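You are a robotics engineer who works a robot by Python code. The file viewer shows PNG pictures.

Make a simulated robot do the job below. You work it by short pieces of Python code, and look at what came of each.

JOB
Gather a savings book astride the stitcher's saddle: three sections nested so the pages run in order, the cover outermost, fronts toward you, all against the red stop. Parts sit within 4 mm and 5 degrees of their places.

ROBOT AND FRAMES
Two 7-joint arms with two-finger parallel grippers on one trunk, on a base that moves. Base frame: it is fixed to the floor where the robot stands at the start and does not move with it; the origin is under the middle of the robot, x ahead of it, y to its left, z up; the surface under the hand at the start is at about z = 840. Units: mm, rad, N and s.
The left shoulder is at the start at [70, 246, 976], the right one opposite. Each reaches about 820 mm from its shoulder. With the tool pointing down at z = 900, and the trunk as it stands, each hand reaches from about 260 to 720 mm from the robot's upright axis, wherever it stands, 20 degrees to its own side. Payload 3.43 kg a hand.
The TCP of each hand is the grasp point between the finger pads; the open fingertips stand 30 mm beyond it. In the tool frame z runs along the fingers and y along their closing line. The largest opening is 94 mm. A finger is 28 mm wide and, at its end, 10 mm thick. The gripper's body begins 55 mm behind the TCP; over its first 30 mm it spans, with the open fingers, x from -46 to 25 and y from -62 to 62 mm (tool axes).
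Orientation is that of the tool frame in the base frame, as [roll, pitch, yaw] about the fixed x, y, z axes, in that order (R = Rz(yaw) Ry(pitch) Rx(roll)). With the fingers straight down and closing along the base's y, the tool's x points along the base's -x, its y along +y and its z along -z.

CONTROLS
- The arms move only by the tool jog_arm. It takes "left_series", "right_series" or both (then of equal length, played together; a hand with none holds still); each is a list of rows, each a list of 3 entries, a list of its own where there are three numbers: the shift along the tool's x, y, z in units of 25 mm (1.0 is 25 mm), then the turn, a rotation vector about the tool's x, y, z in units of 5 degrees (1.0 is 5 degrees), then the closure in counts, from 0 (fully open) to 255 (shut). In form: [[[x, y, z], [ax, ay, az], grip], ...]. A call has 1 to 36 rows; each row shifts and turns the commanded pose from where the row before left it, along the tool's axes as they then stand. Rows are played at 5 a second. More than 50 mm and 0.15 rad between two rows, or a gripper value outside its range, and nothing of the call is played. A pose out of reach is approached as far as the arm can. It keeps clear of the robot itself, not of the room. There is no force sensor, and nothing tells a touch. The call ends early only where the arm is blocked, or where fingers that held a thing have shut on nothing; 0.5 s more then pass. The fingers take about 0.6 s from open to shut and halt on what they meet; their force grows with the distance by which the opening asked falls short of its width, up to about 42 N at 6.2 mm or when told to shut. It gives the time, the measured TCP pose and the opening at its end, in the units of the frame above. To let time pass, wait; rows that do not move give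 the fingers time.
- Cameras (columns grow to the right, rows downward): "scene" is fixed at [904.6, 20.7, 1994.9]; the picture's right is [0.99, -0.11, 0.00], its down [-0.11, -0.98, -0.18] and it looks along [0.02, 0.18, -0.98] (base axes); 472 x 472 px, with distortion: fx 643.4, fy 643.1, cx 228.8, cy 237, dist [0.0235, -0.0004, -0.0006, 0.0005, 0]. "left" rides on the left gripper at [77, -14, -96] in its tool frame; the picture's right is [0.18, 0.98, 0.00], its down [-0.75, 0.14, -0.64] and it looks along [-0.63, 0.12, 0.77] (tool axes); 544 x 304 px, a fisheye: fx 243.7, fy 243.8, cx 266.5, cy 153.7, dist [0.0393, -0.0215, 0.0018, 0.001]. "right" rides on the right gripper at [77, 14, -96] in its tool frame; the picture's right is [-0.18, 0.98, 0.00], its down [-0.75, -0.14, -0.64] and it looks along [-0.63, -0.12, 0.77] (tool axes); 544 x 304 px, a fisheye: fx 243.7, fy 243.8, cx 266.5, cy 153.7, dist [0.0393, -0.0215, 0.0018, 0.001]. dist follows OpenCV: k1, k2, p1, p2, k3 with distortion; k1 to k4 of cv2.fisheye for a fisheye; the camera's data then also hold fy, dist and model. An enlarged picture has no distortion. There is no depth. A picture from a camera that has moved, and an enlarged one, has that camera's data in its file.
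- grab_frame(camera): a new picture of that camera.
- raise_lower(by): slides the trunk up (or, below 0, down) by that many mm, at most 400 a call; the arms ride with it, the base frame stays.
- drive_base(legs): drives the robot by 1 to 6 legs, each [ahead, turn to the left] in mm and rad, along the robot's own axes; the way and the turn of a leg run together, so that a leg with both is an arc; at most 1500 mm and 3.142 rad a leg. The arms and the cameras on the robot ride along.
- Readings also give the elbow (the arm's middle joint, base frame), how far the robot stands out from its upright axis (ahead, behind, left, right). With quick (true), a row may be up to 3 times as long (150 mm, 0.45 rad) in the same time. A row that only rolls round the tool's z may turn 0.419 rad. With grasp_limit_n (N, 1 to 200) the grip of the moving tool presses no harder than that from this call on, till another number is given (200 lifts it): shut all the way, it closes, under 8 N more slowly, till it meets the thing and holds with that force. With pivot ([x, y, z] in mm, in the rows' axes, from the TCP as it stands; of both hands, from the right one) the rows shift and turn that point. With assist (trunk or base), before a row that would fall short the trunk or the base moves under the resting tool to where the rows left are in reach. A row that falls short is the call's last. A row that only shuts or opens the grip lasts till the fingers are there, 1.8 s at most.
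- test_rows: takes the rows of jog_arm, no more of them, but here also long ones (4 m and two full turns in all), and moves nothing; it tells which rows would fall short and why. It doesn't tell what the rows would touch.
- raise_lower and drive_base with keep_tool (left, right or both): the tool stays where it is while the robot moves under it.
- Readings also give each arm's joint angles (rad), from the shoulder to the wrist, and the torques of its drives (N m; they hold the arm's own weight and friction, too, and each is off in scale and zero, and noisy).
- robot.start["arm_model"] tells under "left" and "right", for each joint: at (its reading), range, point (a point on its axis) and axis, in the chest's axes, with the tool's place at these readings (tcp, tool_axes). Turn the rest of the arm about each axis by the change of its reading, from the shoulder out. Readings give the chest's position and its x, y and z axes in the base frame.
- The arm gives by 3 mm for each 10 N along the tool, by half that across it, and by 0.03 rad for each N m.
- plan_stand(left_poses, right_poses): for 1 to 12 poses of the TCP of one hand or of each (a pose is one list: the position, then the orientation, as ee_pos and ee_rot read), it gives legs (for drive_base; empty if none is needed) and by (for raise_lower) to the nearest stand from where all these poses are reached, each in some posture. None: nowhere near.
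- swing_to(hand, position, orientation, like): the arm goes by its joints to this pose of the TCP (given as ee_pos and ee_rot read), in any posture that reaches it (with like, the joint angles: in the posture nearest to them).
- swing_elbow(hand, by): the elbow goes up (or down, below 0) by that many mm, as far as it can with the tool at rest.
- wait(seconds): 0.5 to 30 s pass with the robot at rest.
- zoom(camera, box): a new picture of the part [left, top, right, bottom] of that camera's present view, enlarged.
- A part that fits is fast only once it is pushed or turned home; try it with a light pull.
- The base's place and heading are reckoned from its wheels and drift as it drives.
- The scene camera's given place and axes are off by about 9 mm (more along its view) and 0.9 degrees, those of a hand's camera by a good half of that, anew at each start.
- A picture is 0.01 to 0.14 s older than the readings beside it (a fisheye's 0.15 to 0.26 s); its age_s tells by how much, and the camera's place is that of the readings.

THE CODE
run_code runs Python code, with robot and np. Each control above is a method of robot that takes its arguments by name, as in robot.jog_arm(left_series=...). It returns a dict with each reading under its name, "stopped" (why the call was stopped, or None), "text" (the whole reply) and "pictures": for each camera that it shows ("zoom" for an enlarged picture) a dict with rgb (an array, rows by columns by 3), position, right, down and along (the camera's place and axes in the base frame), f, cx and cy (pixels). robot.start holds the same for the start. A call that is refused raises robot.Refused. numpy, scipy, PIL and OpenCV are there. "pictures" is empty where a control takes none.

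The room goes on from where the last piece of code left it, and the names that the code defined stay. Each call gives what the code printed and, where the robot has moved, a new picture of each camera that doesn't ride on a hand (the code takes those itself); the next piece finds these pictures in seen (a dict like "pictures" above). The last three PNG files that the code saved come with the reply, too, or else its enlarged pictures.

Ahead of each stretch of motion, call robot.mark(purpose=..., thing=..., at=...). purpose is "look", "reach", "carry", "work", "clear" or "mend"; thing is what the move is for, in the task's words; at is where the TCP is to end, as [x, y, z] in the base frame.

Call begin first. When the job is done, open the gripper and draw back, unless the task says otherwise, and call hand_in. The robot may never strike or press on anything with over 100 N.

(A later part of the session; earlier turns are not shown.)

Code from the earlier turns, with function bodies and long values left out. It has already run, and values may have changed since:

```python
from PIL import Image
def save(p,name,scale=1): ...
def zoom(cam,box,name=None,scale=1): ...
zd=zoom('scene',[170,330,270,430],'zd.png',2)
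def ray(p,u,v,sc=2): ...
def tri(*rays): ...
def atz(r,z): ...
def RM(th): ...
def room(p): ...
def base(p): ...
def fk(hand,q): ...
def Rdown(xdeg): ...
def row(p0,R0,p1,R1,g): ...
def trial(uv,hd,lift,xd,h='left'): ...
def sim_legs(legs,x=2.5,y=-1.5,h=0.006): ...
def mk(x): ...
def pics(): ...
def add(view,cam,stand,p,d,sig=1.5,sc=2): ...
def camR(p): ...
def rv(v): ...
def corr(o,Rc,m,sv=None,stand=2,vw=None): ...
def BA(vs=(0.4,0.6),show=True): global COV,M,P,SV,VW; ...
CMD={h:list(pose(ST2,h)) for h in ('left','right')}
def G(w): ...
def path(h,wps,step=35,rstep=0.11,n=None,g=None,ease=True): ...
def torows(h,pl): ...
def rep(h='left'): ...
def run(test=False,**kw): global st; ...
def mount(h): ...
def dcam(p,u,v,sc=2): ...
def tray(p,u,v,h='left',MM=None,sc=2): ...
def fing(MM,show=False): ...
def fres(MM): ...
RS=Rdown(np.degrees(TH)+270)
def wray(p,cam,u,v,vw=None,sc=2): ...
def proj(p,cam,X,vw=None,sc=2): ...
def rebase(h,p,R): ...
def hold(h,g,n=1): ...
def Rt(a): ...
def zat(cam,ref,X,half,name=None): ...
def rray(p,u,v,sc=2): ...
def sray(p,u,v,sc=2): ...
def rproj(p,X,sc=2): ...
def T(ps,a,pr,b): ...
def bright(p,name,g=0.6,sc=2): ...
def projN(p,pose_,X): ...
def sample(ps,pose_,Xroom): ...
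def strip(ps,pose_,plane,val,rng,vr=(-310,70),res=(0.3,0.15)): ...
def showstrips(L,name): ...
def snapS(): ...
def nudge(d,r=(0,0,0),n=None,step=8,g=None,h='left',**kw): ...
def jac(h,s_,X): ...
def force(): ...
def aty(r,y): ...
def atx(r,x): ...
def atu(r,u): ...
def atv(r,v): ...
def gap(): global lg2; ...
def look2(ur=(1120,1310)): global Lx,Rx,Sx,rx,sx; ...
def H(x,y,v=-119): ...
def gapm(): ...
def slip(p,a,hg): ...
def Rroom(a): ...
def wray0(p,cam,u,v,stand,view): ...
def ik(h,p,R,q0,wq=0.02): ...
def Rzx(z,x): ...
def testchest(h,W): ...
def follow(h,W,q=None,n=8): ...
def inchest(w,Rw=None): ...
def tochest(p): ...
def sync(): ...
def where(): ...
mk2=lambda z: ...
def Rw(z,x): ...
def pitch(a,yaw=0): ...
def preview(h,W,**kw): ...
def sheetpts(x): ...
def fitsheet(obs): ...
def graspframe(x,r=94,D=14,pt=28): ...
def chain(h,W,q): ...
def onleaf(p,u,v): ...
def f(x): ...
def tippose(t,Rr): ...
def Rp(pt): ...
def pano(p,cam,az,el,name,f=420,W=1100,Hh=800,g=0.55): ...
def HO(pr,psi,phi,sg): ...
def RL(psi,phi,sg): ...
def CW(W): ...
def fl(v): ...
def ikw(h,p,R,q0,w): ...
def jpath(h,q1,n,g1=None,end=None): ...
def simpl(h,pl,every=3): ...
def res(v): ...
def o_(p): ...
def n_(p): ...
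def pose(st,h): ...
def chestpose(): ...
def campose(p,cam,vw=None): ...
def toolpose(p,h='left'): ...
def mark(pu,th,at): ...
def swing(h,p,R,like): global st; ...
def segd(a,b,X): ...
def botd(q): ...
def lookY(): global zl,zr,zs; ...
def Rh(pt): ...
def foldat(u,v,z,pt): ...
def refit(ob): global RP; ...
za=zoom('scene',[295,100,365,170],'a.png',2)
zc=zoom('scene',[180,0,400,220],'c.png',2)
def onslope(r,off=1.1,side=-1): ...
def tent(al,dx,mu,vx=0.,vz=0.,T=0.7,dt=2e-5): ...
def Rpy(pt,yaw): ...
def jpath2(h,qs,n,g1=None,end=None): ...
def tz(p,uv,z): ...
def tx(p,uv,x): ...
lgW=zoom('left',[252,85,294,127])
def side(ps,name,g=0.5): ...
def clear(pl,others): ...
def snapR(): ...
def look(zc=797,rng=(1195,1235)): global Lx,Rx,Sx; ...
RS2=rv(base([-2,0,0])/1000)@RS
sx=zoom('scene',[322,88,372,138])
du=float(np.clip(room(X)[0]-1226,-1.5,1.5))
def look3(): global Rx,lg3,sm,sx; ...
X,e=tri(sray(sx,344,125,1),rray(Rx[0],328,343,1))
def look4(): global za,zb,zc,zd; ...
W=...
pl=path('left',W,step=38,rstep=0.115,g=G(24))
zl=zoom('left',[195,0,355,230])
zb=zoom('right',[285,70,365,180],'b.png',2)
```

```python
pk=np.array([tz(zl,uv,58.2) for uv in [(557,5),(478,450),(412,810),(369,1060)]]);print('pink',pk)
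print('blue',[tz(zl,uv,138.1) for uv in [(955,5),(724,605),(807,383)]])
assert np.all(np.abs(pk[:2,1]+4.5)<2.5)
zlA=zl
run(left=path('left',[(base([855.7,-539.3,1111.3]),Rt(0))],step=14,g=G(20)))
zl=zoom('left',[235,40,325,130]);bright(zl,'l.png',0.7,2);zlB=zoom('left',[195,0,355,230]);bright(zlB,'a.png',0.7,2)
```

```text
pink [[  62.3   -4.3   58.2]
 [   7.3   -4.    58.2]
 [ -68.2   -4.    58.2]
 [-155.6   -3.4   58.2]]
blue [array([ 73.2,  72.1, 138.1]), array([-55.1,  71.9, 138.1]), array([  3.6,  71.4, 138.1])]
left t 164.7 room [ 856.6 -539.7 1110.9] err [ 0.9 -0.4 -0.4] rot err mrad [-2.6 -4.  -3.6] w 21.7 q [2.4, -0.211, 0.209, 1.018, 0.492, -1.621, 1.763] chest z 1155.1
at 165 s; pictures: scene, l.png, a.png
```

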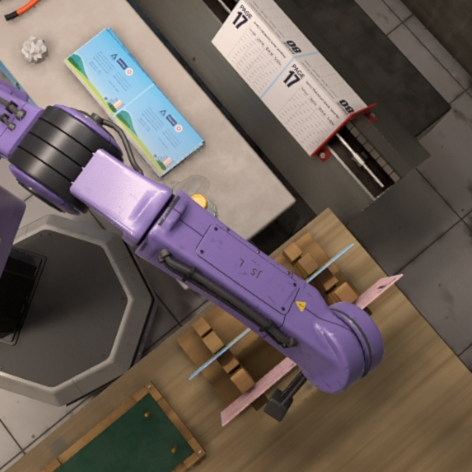

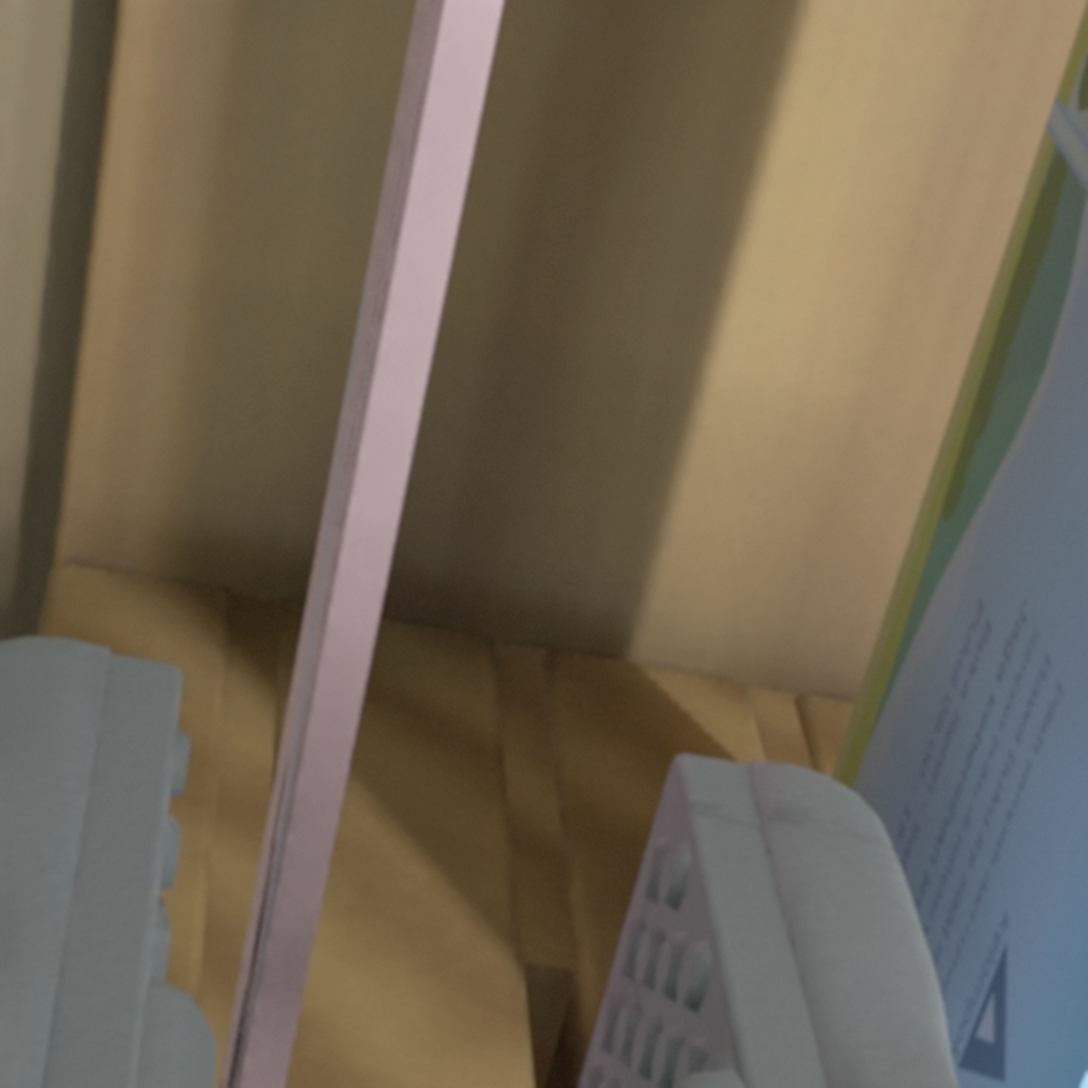

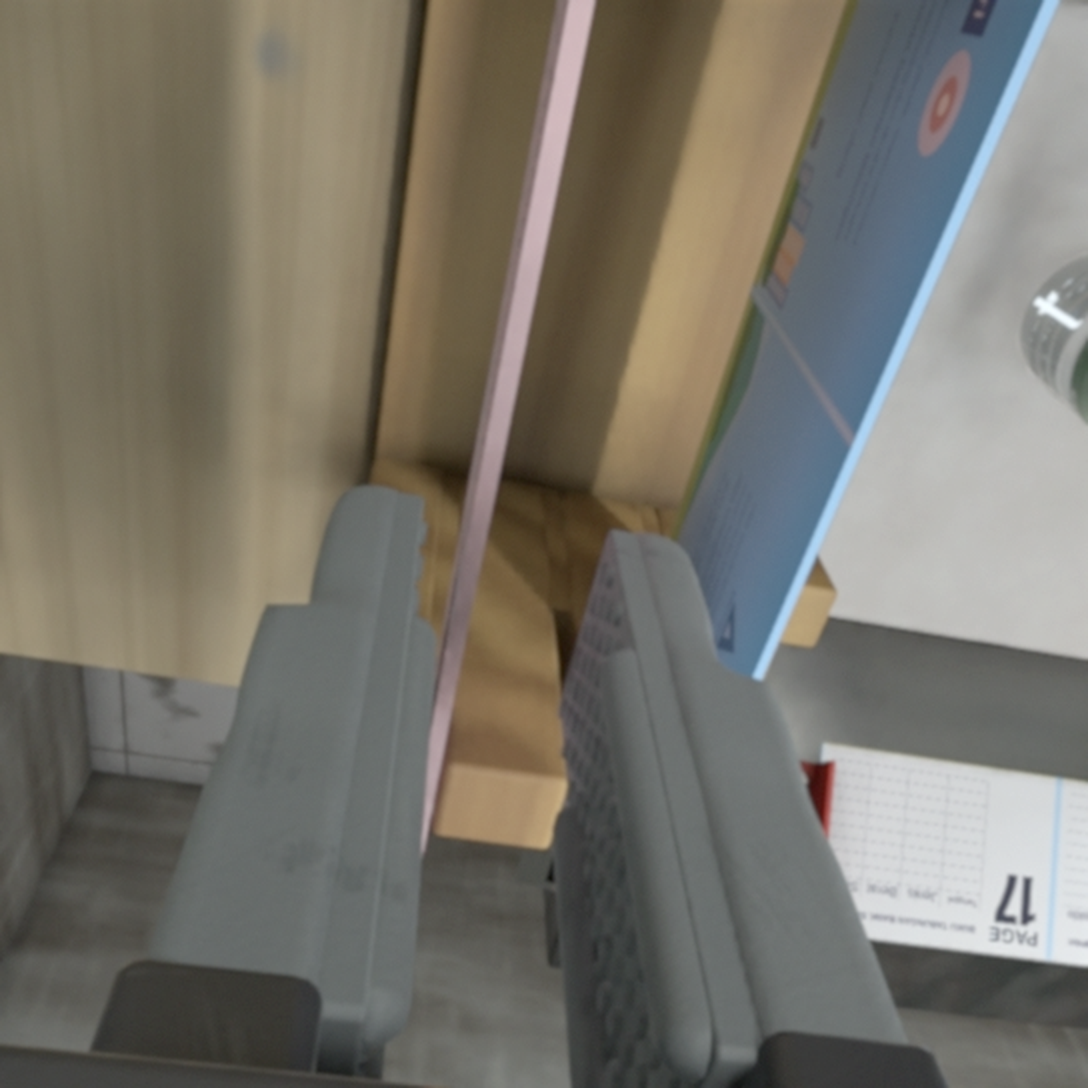

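```python
print('pink',[tz(zl,uv,19.8) for uv in [(444,5),(504,5),(257,1000),(305,1000)]]);print('blue',[tz(zlB,uv,99.7) for uv in [(1050,5),(762,670),(855,442)]])
run(left=[(CMD['left'][0],CMD['left'][1],G(12)),(CMD['left'][0],CMD['left'][1],250)][1:])
lgP=zoom('left',[252,85,294,127]);side([lgW,lgP],'a.png')
zb0=zoom('right',[288,42,328,92]);bright(zb0,'b.png',0.8)
```

```text
pink [array([44.2, -5.7, 19.8]), array([44.6, -3.5, 19.8]), array([ 0.1, -5.7, 19.8]), array([ 0.5, -3.5, 19.8])]
blue [array([74.8, 71.7, 99.7]), array([-49.2,  71.6,  99.7]), array([ 5.3, 70.6, 99.7])]
left t 165.2 room [ 856.6 -540.  1110.7] err [ 0.9 -0.7 -0.6] rot err mrad [-2.6 -4.  -3.6] w 1.5 q [2.4, -0.211, 0.209, 1.016, 0.492, -1.621, 1.763] chest z 1155.1
at 165 s; pictures: scene, a.png, b.png
```

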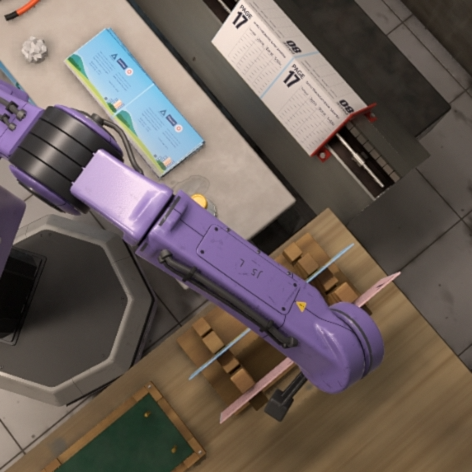

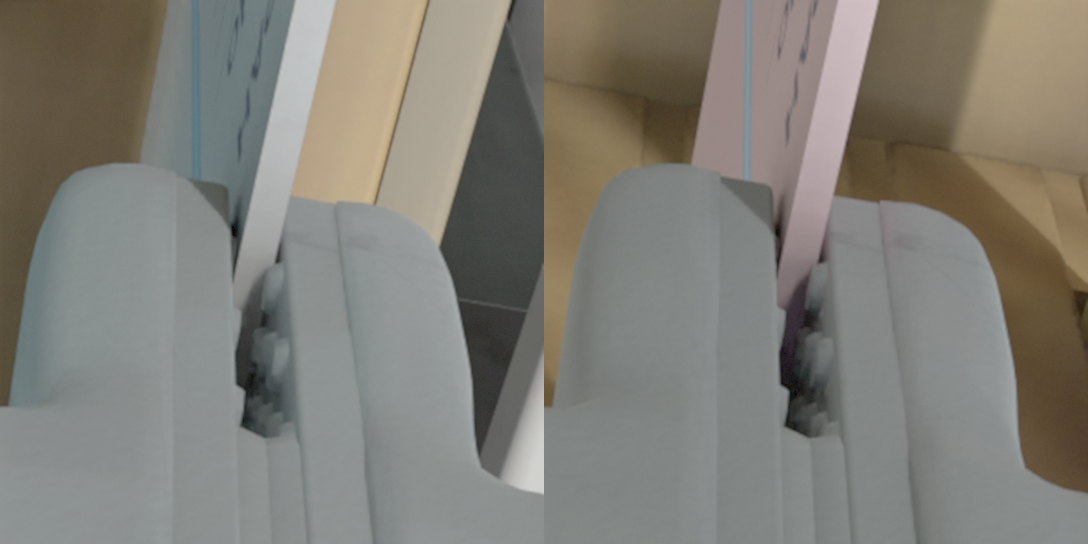

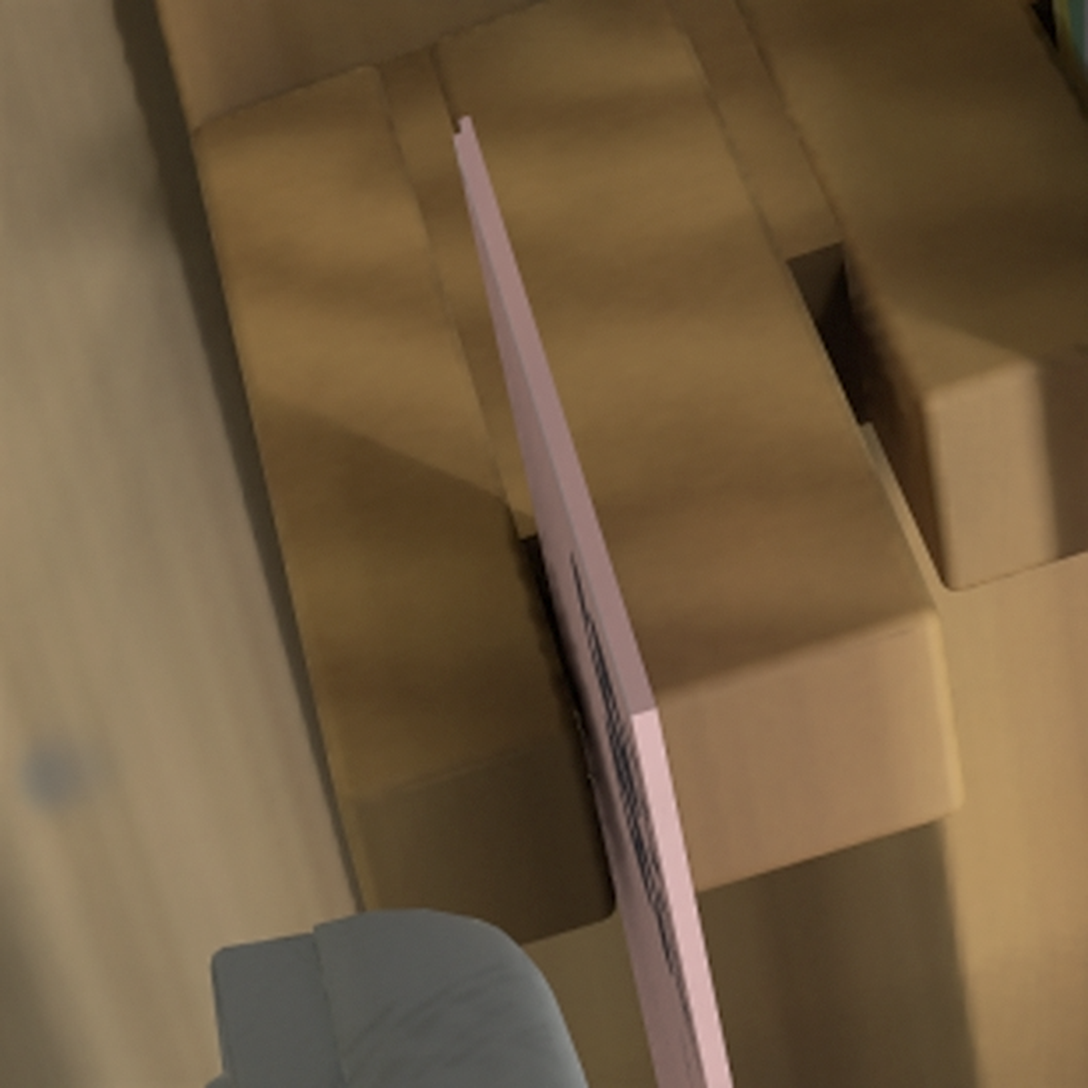

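```python
mark('carry','pink section (pages 1-96) onto the saddle',base([1213,-121,901]))
nudge([0,0,28],step=12)
lgP2=zoom('left',[252,85,294,127]);side([lgP,lgP2],'a.png')
zb1=zoom('right',[288,42,328,92]);side([zb0,zb1],'b.png',0.8)
W=[(base([856,-539,1166]),Rt(0)),(base([885,-512,1182]),Rt(2)),(base([1000,-415,1176]),Rt(16)),(base([1120,-290,1130]),Rt(50)),(base([1188,-165,1035]),Rt(83)),(base([1203,-116,968]),RS2),(base([1205,-117,941]),RS2)]
pl=path('left',W,step=25,rstep=0.075);q=simpl('left',pl,3);cl=clear(pl,{'blue':(-469,1012),'post':(-520,1024),'post2':(-505,1024)});print(len(pl),cl);run(test=True,left=pl)
```

```text
left t 166.5 room [ 855.4 -539.5 1138.2] err [-0.3 -0.2 -1.1] rot err mrad [-2.6 -4.  -3.6] w 1.8 q [2.414, -0.204, 0.218, 0.958, 0.525, -1.717, 1.806] chest z 1155.1
2 [ 874.8 -521.3 1180.2] wrist [ 874.8 -521.3 1370.2] elbow [ 768.4 -203.1 1358.3] [2.46, -0.15, 0.22, 0.93, 0.56, -1.84, 1.85] 0.0 0.0
5 [ 929.2 -474.9 1180.9] wrist [ 929.1 -474.9 1370.9] elbow [ 785.8 -171.4 1378.7] [2.55, -0.05, 0.14, 1.09, 0.51, -1.76, 1.78] 0.0 0.0
8 [ 984.  -429.7 1177.5] wrist [ 983.9 -429.7 1367.5] elbow [ 804.2 -146.7 1387.4] [2.6, 0.04, 0.04, 1.18, 0.46, -1.71, 1.76] 0.0 0.0
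11 [1031.8 -385.  1170.3] wrist [1031.8 -384.9 1360.3] elbow [ 819.6 -126.6 1391.2] [2.63, 0.11, -0.06, 1.23, 0.43, -1.67, 1.79] 0.0 0.0
14 [1077.  -341.4 1154.4] wrist [1076.9 -341.3 1344.4] elbow [ 834.8 -113.1 1389.4] [2.63, 0.17, -0.18, 1.26, 0.42, -1.61, 1.85] 0.0 0.0
17 [1115.2 -296.9 1133.3] wrist [1115.1 -296.9 1323.3] elbow [ 849.  -101.9 1385.6] [2.63, 0.22, -0.29, 1.29, 0.41, -1.54, 1.93] 0.0 0.0
20 [1144.8 -250.3 1107.3] wrist [1144.7 -250.3 1297.3] elbow [ 861.3  -91.1 1381.4] [2.62, 0.27, -0.4, 1.33, 0.4, -1.46, 2.0] 0.0 0.0
23 [1169.6 -203.8 1072.1] wrist [1169.5 -203.9 1262.1] elbow [ 876.3  -83.2 1372.8] [2.6, 0.32, -0.5, 1.37, 0.4, -1.35, 2.06] 0.0 0.0
26 [1190.  -160.2 1030.1] wrist [1189.9 -160.2 1220.1] elbow [ 895.9  -75.3 1358.1] [2.55, 0.39, -0.58, 1.39, 0.39, -1.25, 2.08] 0.0 0.0
29 [1202.8 -116.7  974.1] wrist [1202.7 -116.4 1164.1] elbow [ 919.2  -64.5 1336.3] [2.48, 0.49, -0.62, 1.4, 0.37, -1.11, 2.04] 0.0 0.0
31 [1205. -117.  941.] wrist [1204.9 -116.7 1131. ] elbow [ 931.2  -68.2 1319.3] [2.41, 0.53, -0.59, 1.39, 0.36, -1.04, 2.01] 0.0 0.0
32 {'bottle': np.float64(152.3), 'stop': np.float64(1.2), 'saddle': np.float64(13.4), 'blue': np.float64(24.3), 'post': np.float64(17.3), 'post2': np.float64(22.0)}
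TEST 32 every row is in reach
at 166 s; pictures: scene, a.png, b.png
```

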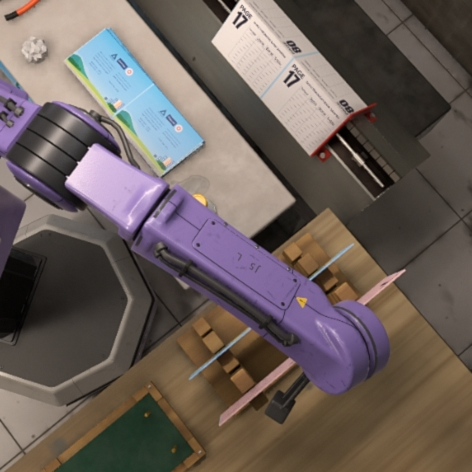

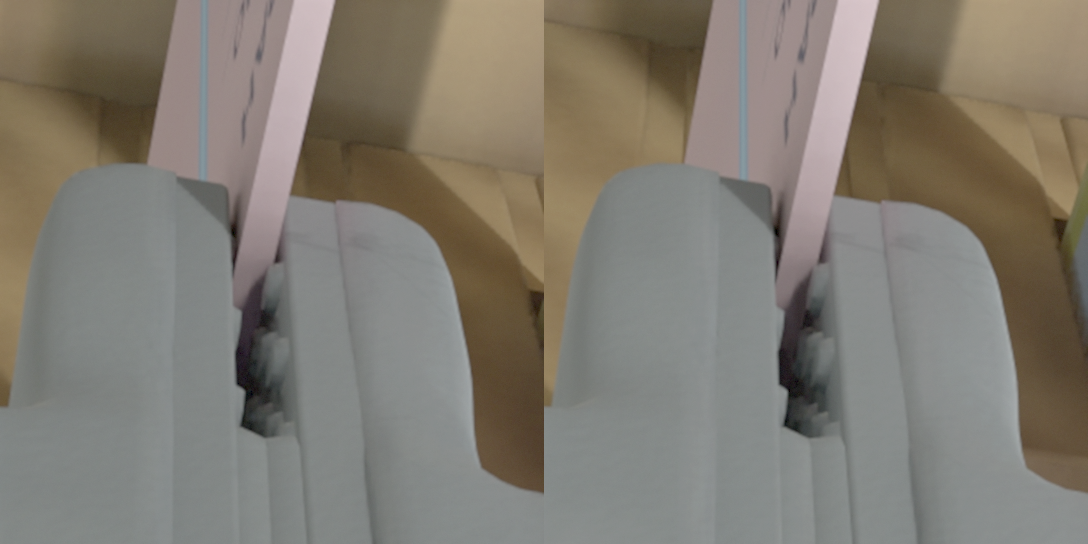

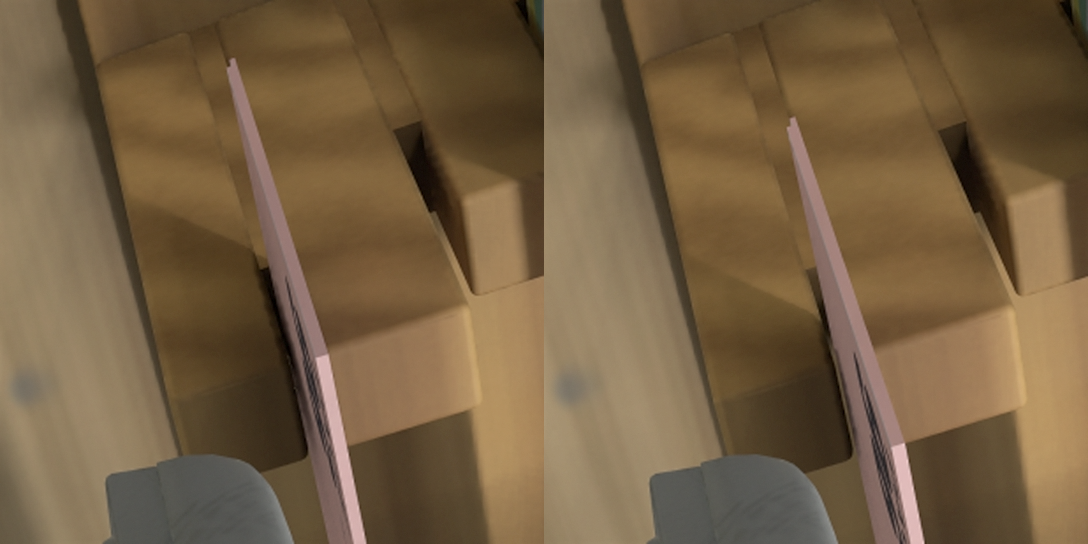

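```python
print('post top',atv(rray(zb0,935,615),-506))
W=[(base([856,-539.3,1180]),Rt(0)),(base([885,-515,1194]),Rt(2)),(base([1000,-415,1184]),Rt(16)),(base([1120,-290,1134]),Rt(50)),(base([1188,-165,1037]),Rt(83)),(base([1203,-115,970]),RS2),(base([1205,-116,941]),RS2)]
pl=path('left',W,step=25,rstep=0.075);print(len(pl),clear(pl,{'blue':(-469,1012),'post':(-530,1024),'post2':(-505,1024)}))
assert atv(rray(zb0,935,615),-506)[2]<1038
run(left=pl)
L=look();lgP3=zoom('left',[252,85,294,127]);side([lgP,lgP3],'a.png');side([Rx[0],Rx[2]],'b.png',0.9);Image.open('st.png').save('st.png')
```

```text
post top [ 742.2 -506.  1012.8]
32 {'bottle': np.float64(152.0), 'stop': np.float64(2.2), 'saddle': np.float64(13.4), 'blue': np.float64(27.6), 'post': np.float64(9.3), 'post2': np.float64(30.6)}
left t 173.4 room [1204.7 -117.4  939.9] err [-0.3 -1.4 -1.1] rot err mrad [-0.   4.6  0.6] w 1.8 q [2.419, 0.536, -0.588, 1.386, 0.346, -1.044, 2.023] chest z 1154.9
cmd [1205. -116.  941.] cam-based tcp [1204.4 -116.   939.5] rot [-4.2  3.2 -0.7]
at 173 s; pictures: scene, a.png, b.png, st.png
```

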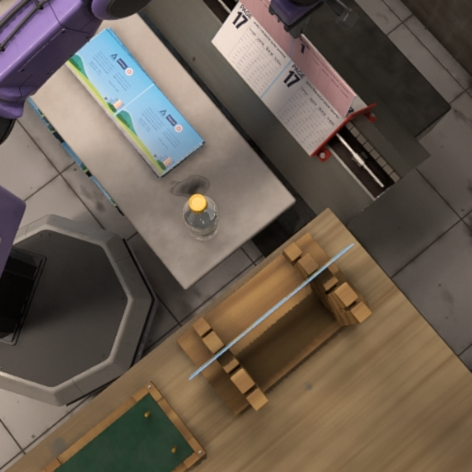

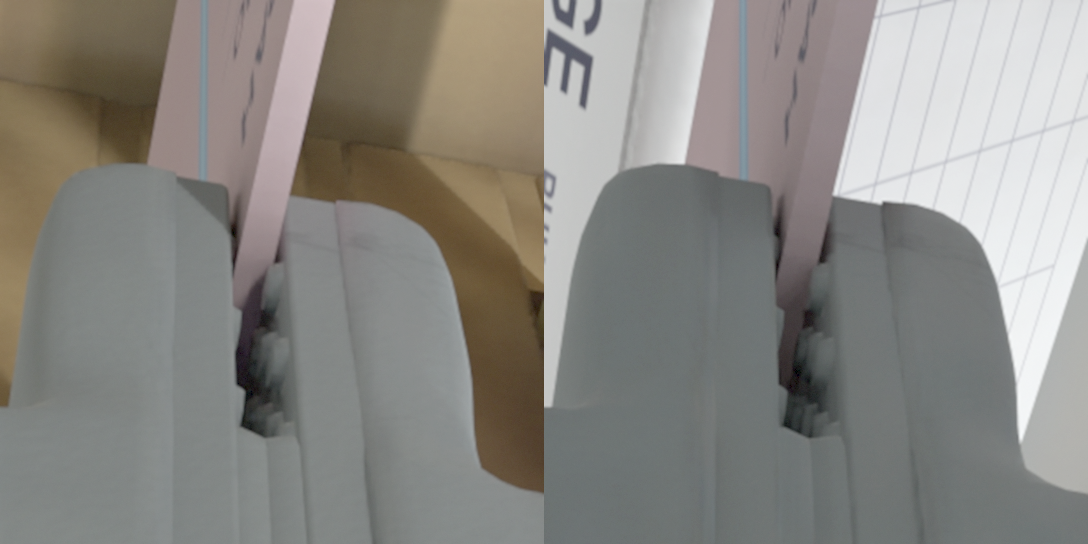

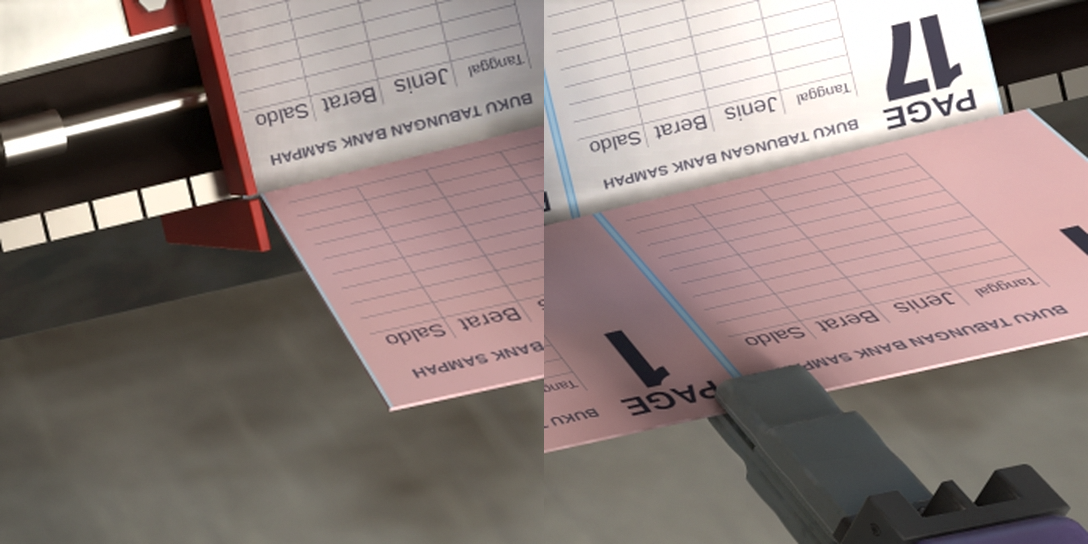

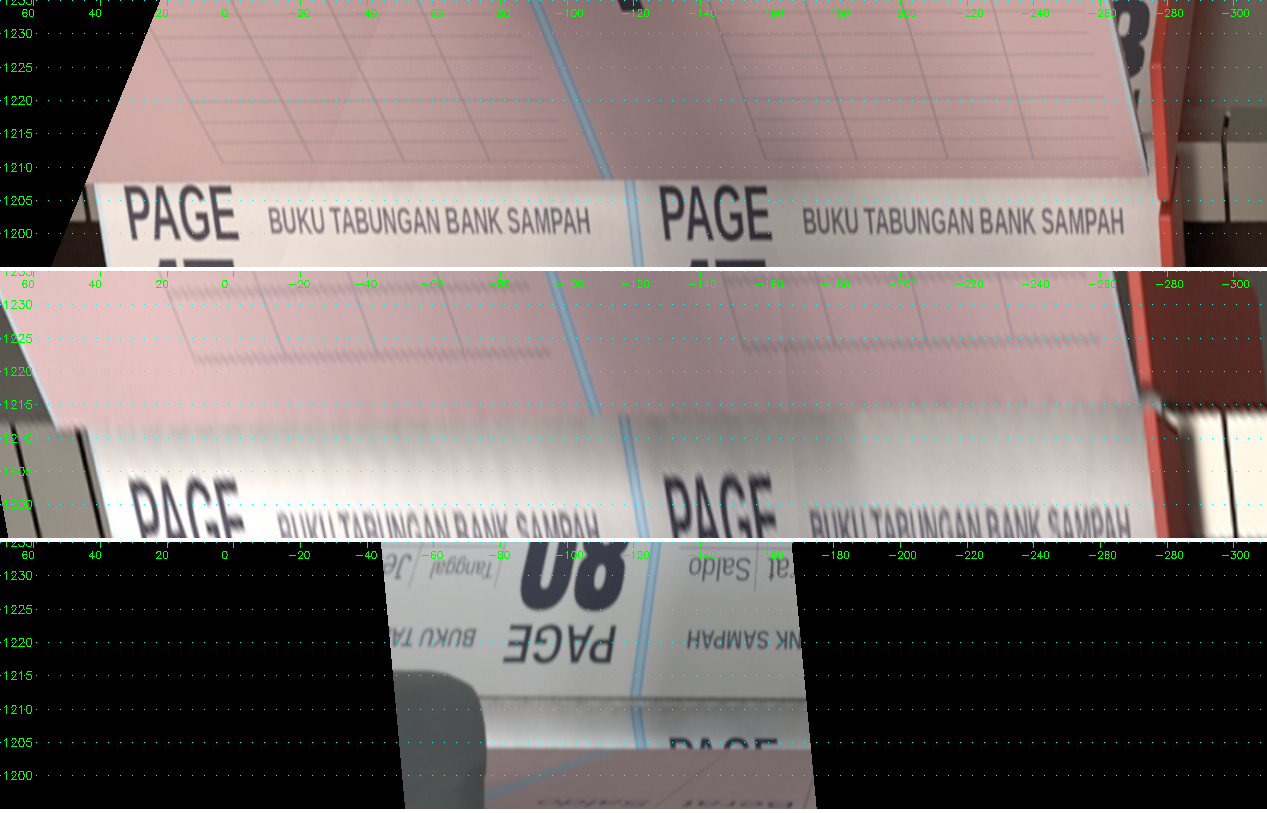

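```python
RS3=rv(base([-1,0,-1.5])/1000)@RS
mark('work','pink section: catch the front leaf on the ridge to open it',base([1226,-117,932.7]))
run(left=path('left',[(base([1206,-116.7,933.1]),RS3),(base([1211,-117,932.7]),RS3),(base([1226,-117,932.7]),RS3)],step=5))
L=look();side([Rx[0],Rx[2]],'b.png',0.9);sx=zoom('scene',[322,88,372,138]);bright(sx,'a.png',0.8)
Image.open('st.png').save('st.png')
```

```text
left t 175.1 room [1226.1 -118.4  931.5] err [ 0.1 -1.4 -1.2] rot err mrad [2.  7.6 2.1] w 2.3 q [2.339, 0.579, -0.552, 1.258, 0.365, -1.101, 2.039] chest z 1154.9
cmd [1226.  -117.   932.7] cam-based tcp [1226.4 -116.8  932.9] rot [-2.5  5.7  1.3]
at 175 s; pictures: scene, b.png, a.png, st.png
```

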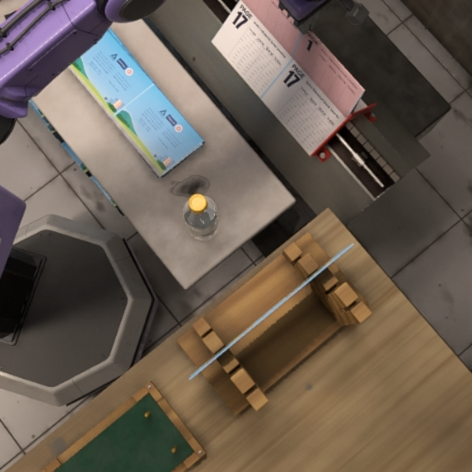

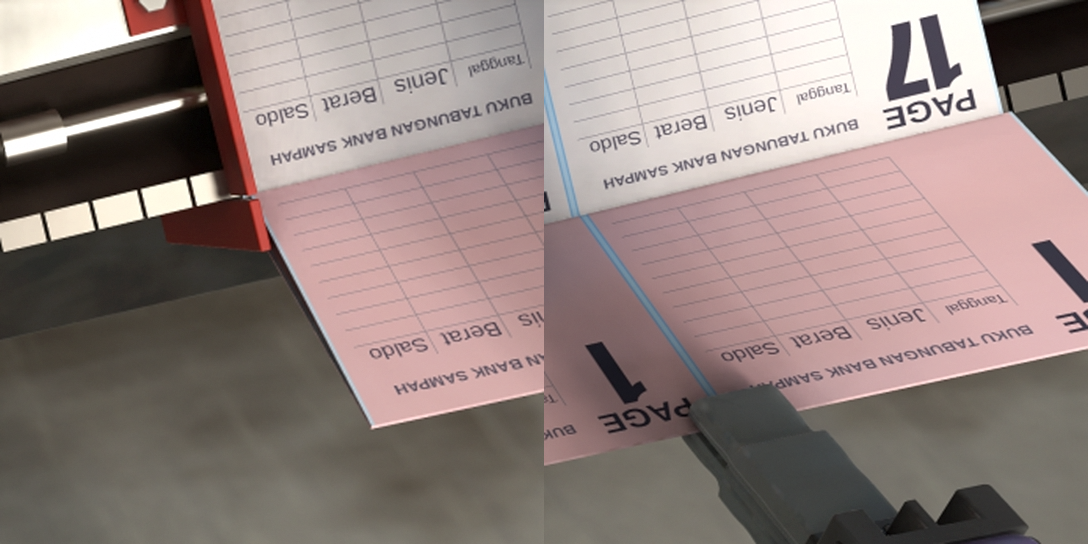

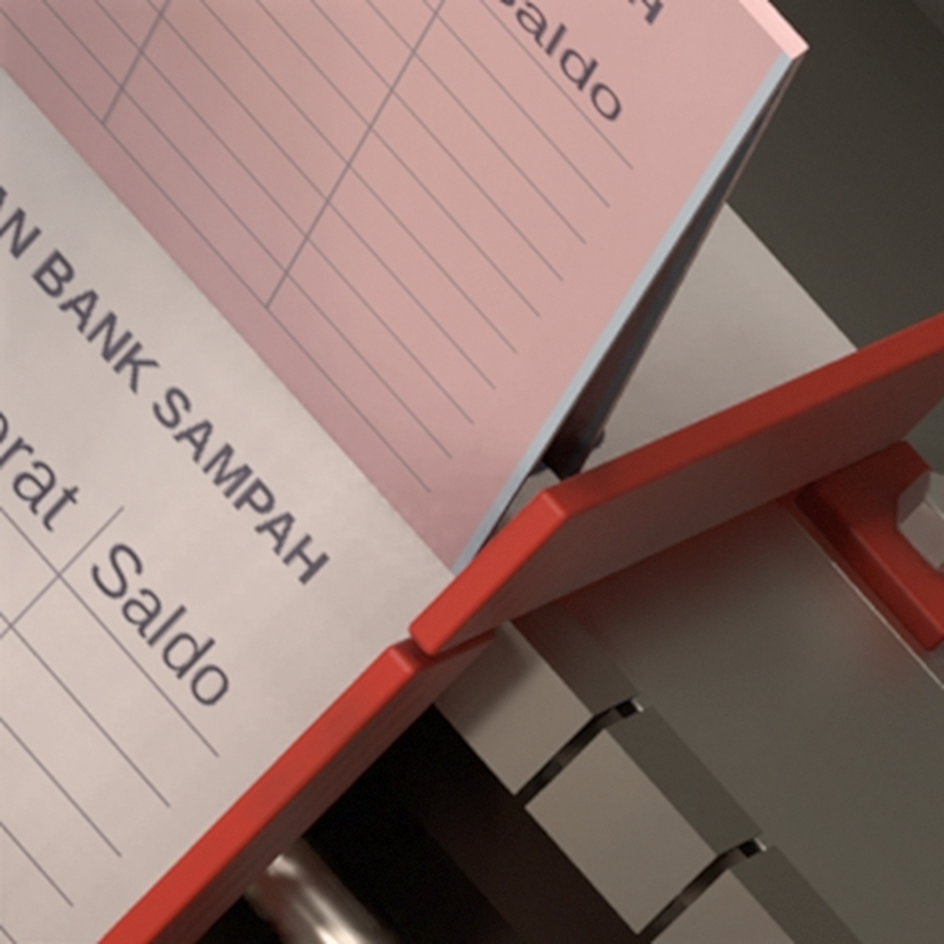

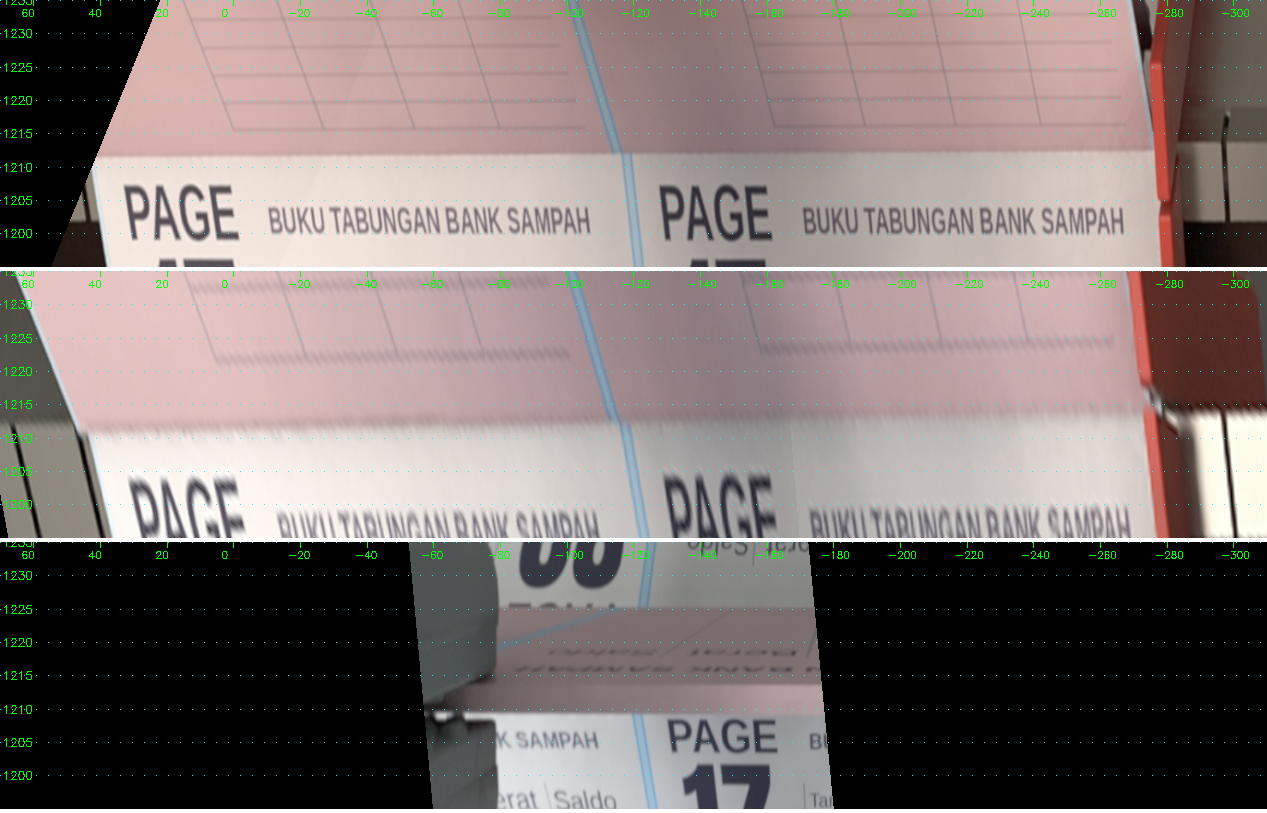

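```python
mark('carry','pink section (pages 1-96) onto the saddle',base([1212.3,-120,901]))
run(left=path('left',[(base([1223.3,-117.5,926.8]),RS3)],step=4))
L=look();side([Rx[0],Rx[2]],'b.png',0.9);sx=zoom('scene',[322,88,372,138]);bright(sx,'a.png',0.8)
Image.open('st.png').save('st.png')
```

```text
left t 176.0 room [1222.5 -118.   927.6] err [-0.8 -0.5  0.8] rot err mrad [-1.   5.6  1.1] w 2.8 q [2.335, 0.581, -0.55, 1.272, 0.361, -1.079, 2.028] chest z 1154.9
cmd [1223.3 -117.5  926.8] cam-based tcp [1223.9 -117.8  926.9] rot [-1.7  5.5  0.6]
at 176 s; pictures: scene, b.png, a.png, st.png
```

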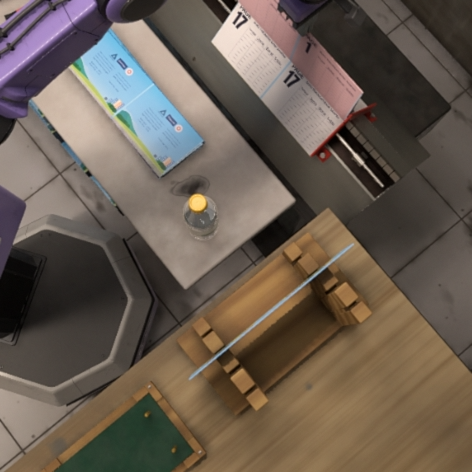

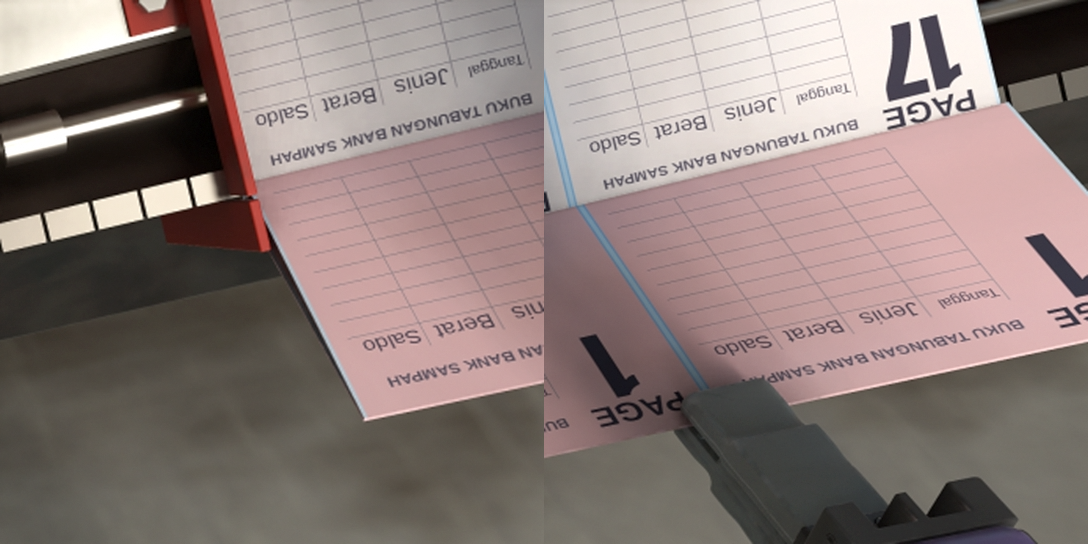

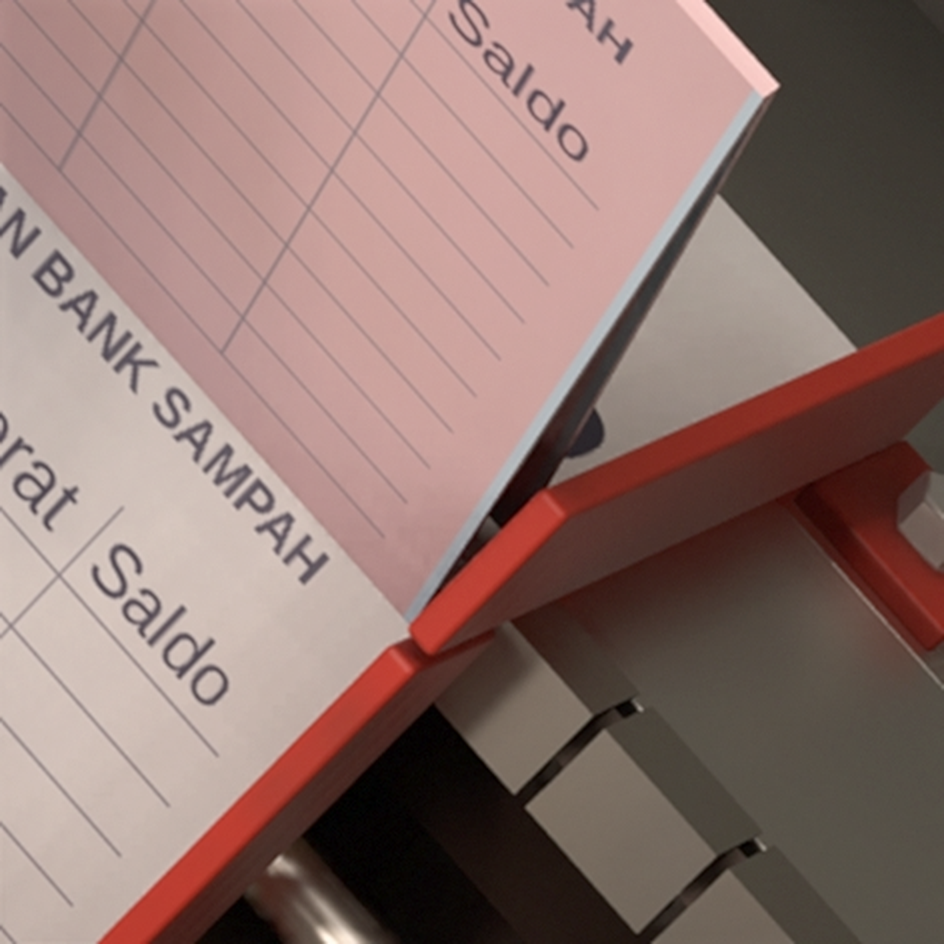

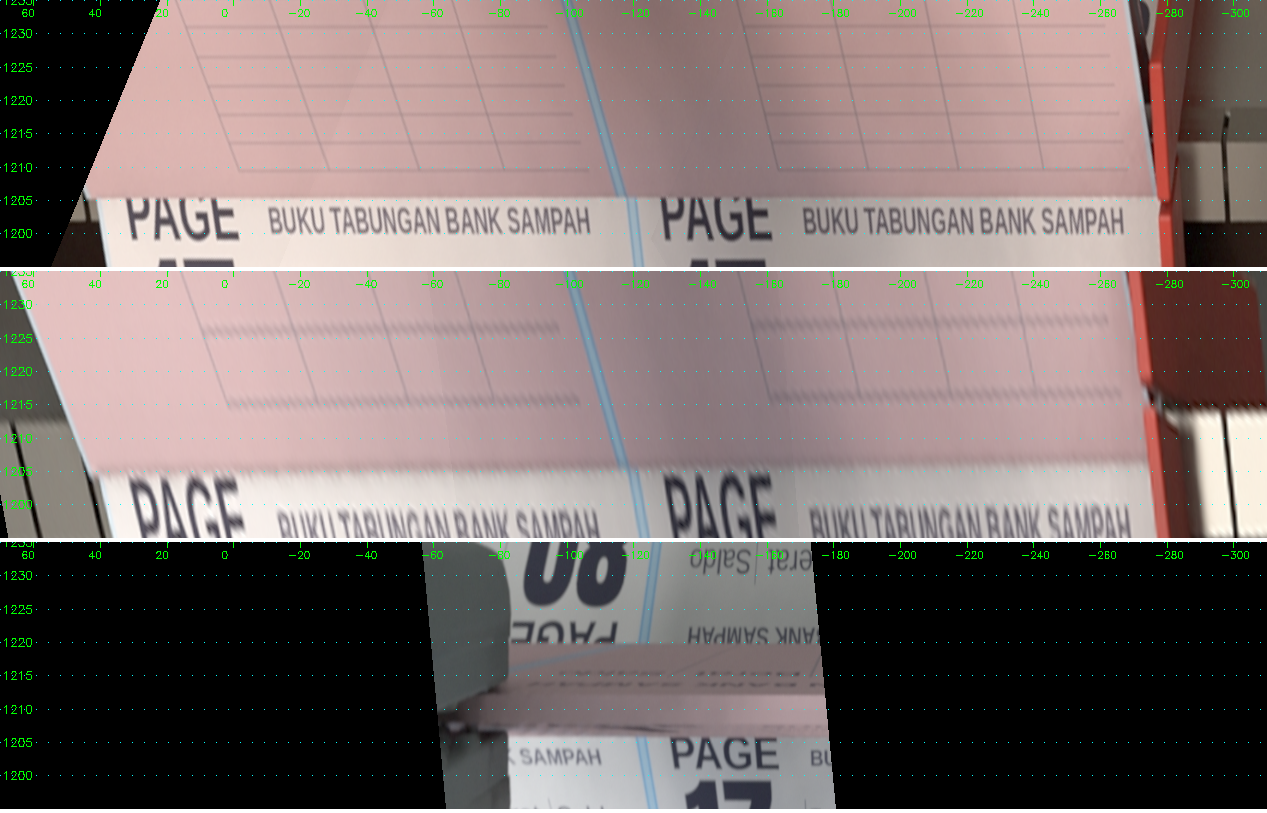

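```python
run(left=path('left',[(base([1215.5,-118.8,918.5]),RS3),(base([1212.5,-119.8,910]),RS3),(base([1212.2,-120.1,901]),RS3)],step=4.5))
st=robot.wait(seconds=0.5)
look3()
```

```text
left t 177.8 room [1212.5 -121.4  902.4] err [ 0.3 -1.3  1.4] rot err mrad [-1.   4.6  1.1] w 4.4 q [2.302, 0.578, -0.532, 1.321, 0.353, -0.993, 2.0] chest z 1154.9
at 178 s; pictures: scene, a.png, b.png, c.png
```

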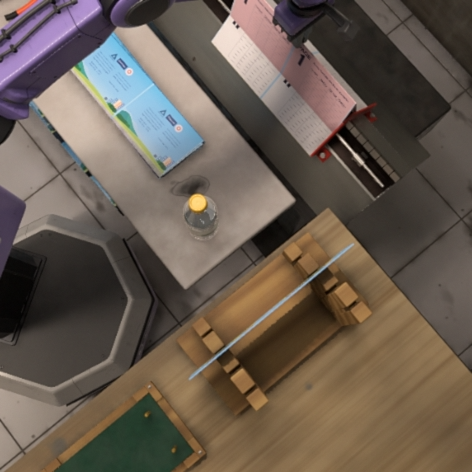

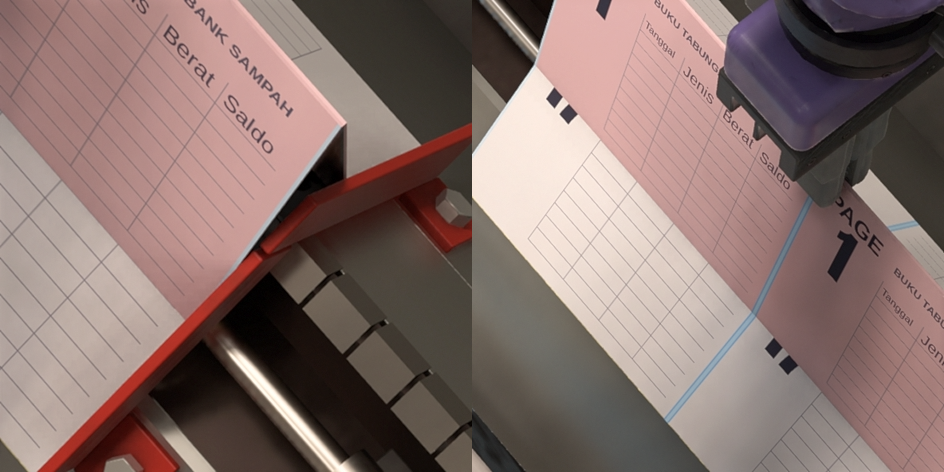

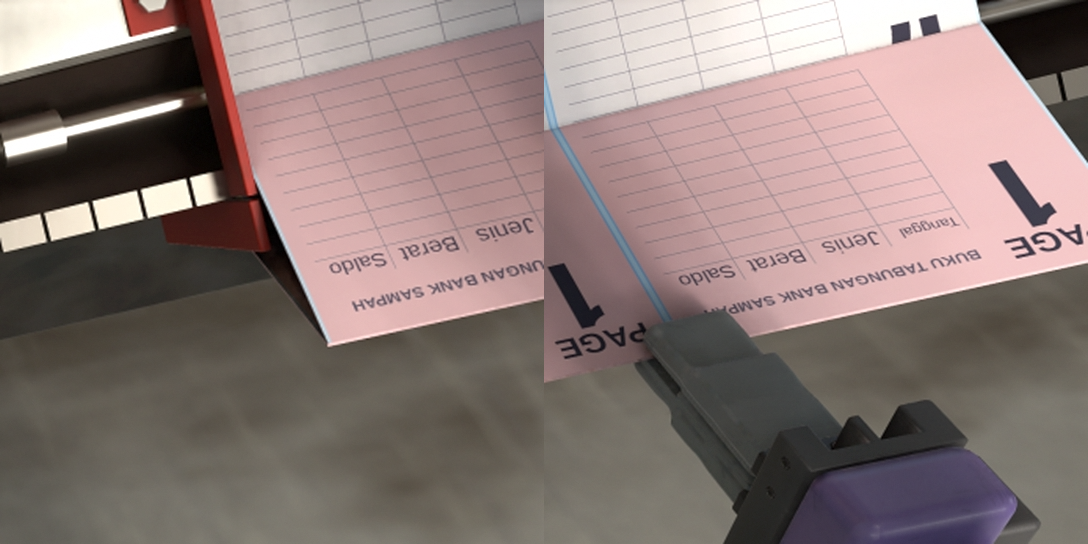

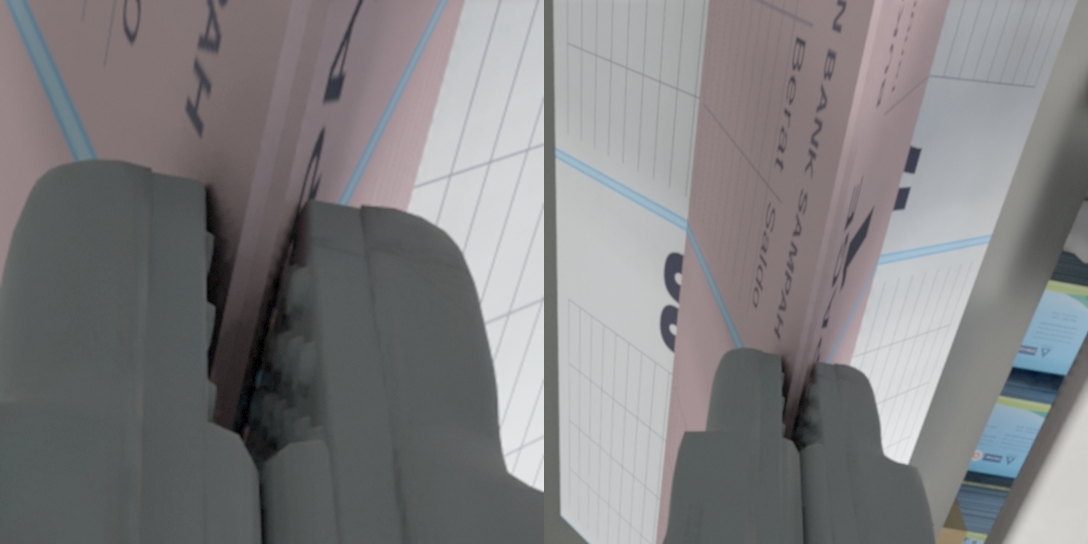

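```python
mark('clear','pink section',CMD['left'][0])
run(left=hold('left',G(18),1))
st=robot.wait(seconds=0.5)
look4();zl=zoom('left',[150,0,400,150]);bright(zl,'c.png',0.7);PS=(za,zb,zc,zd)
```

```text
left t 178.9 room [1213.4 -119.8  899.2] err [ 1.2  0.3 -1.8] rot err mrad [-1.   5.6  1.1] w 18.9 q [2.299, 0.581, -0.531, 1.319, 0.353, -0.991, 1.998] chest z 1154.9
at 180 s; pictures: scene, a.png, b.png, c.png
```

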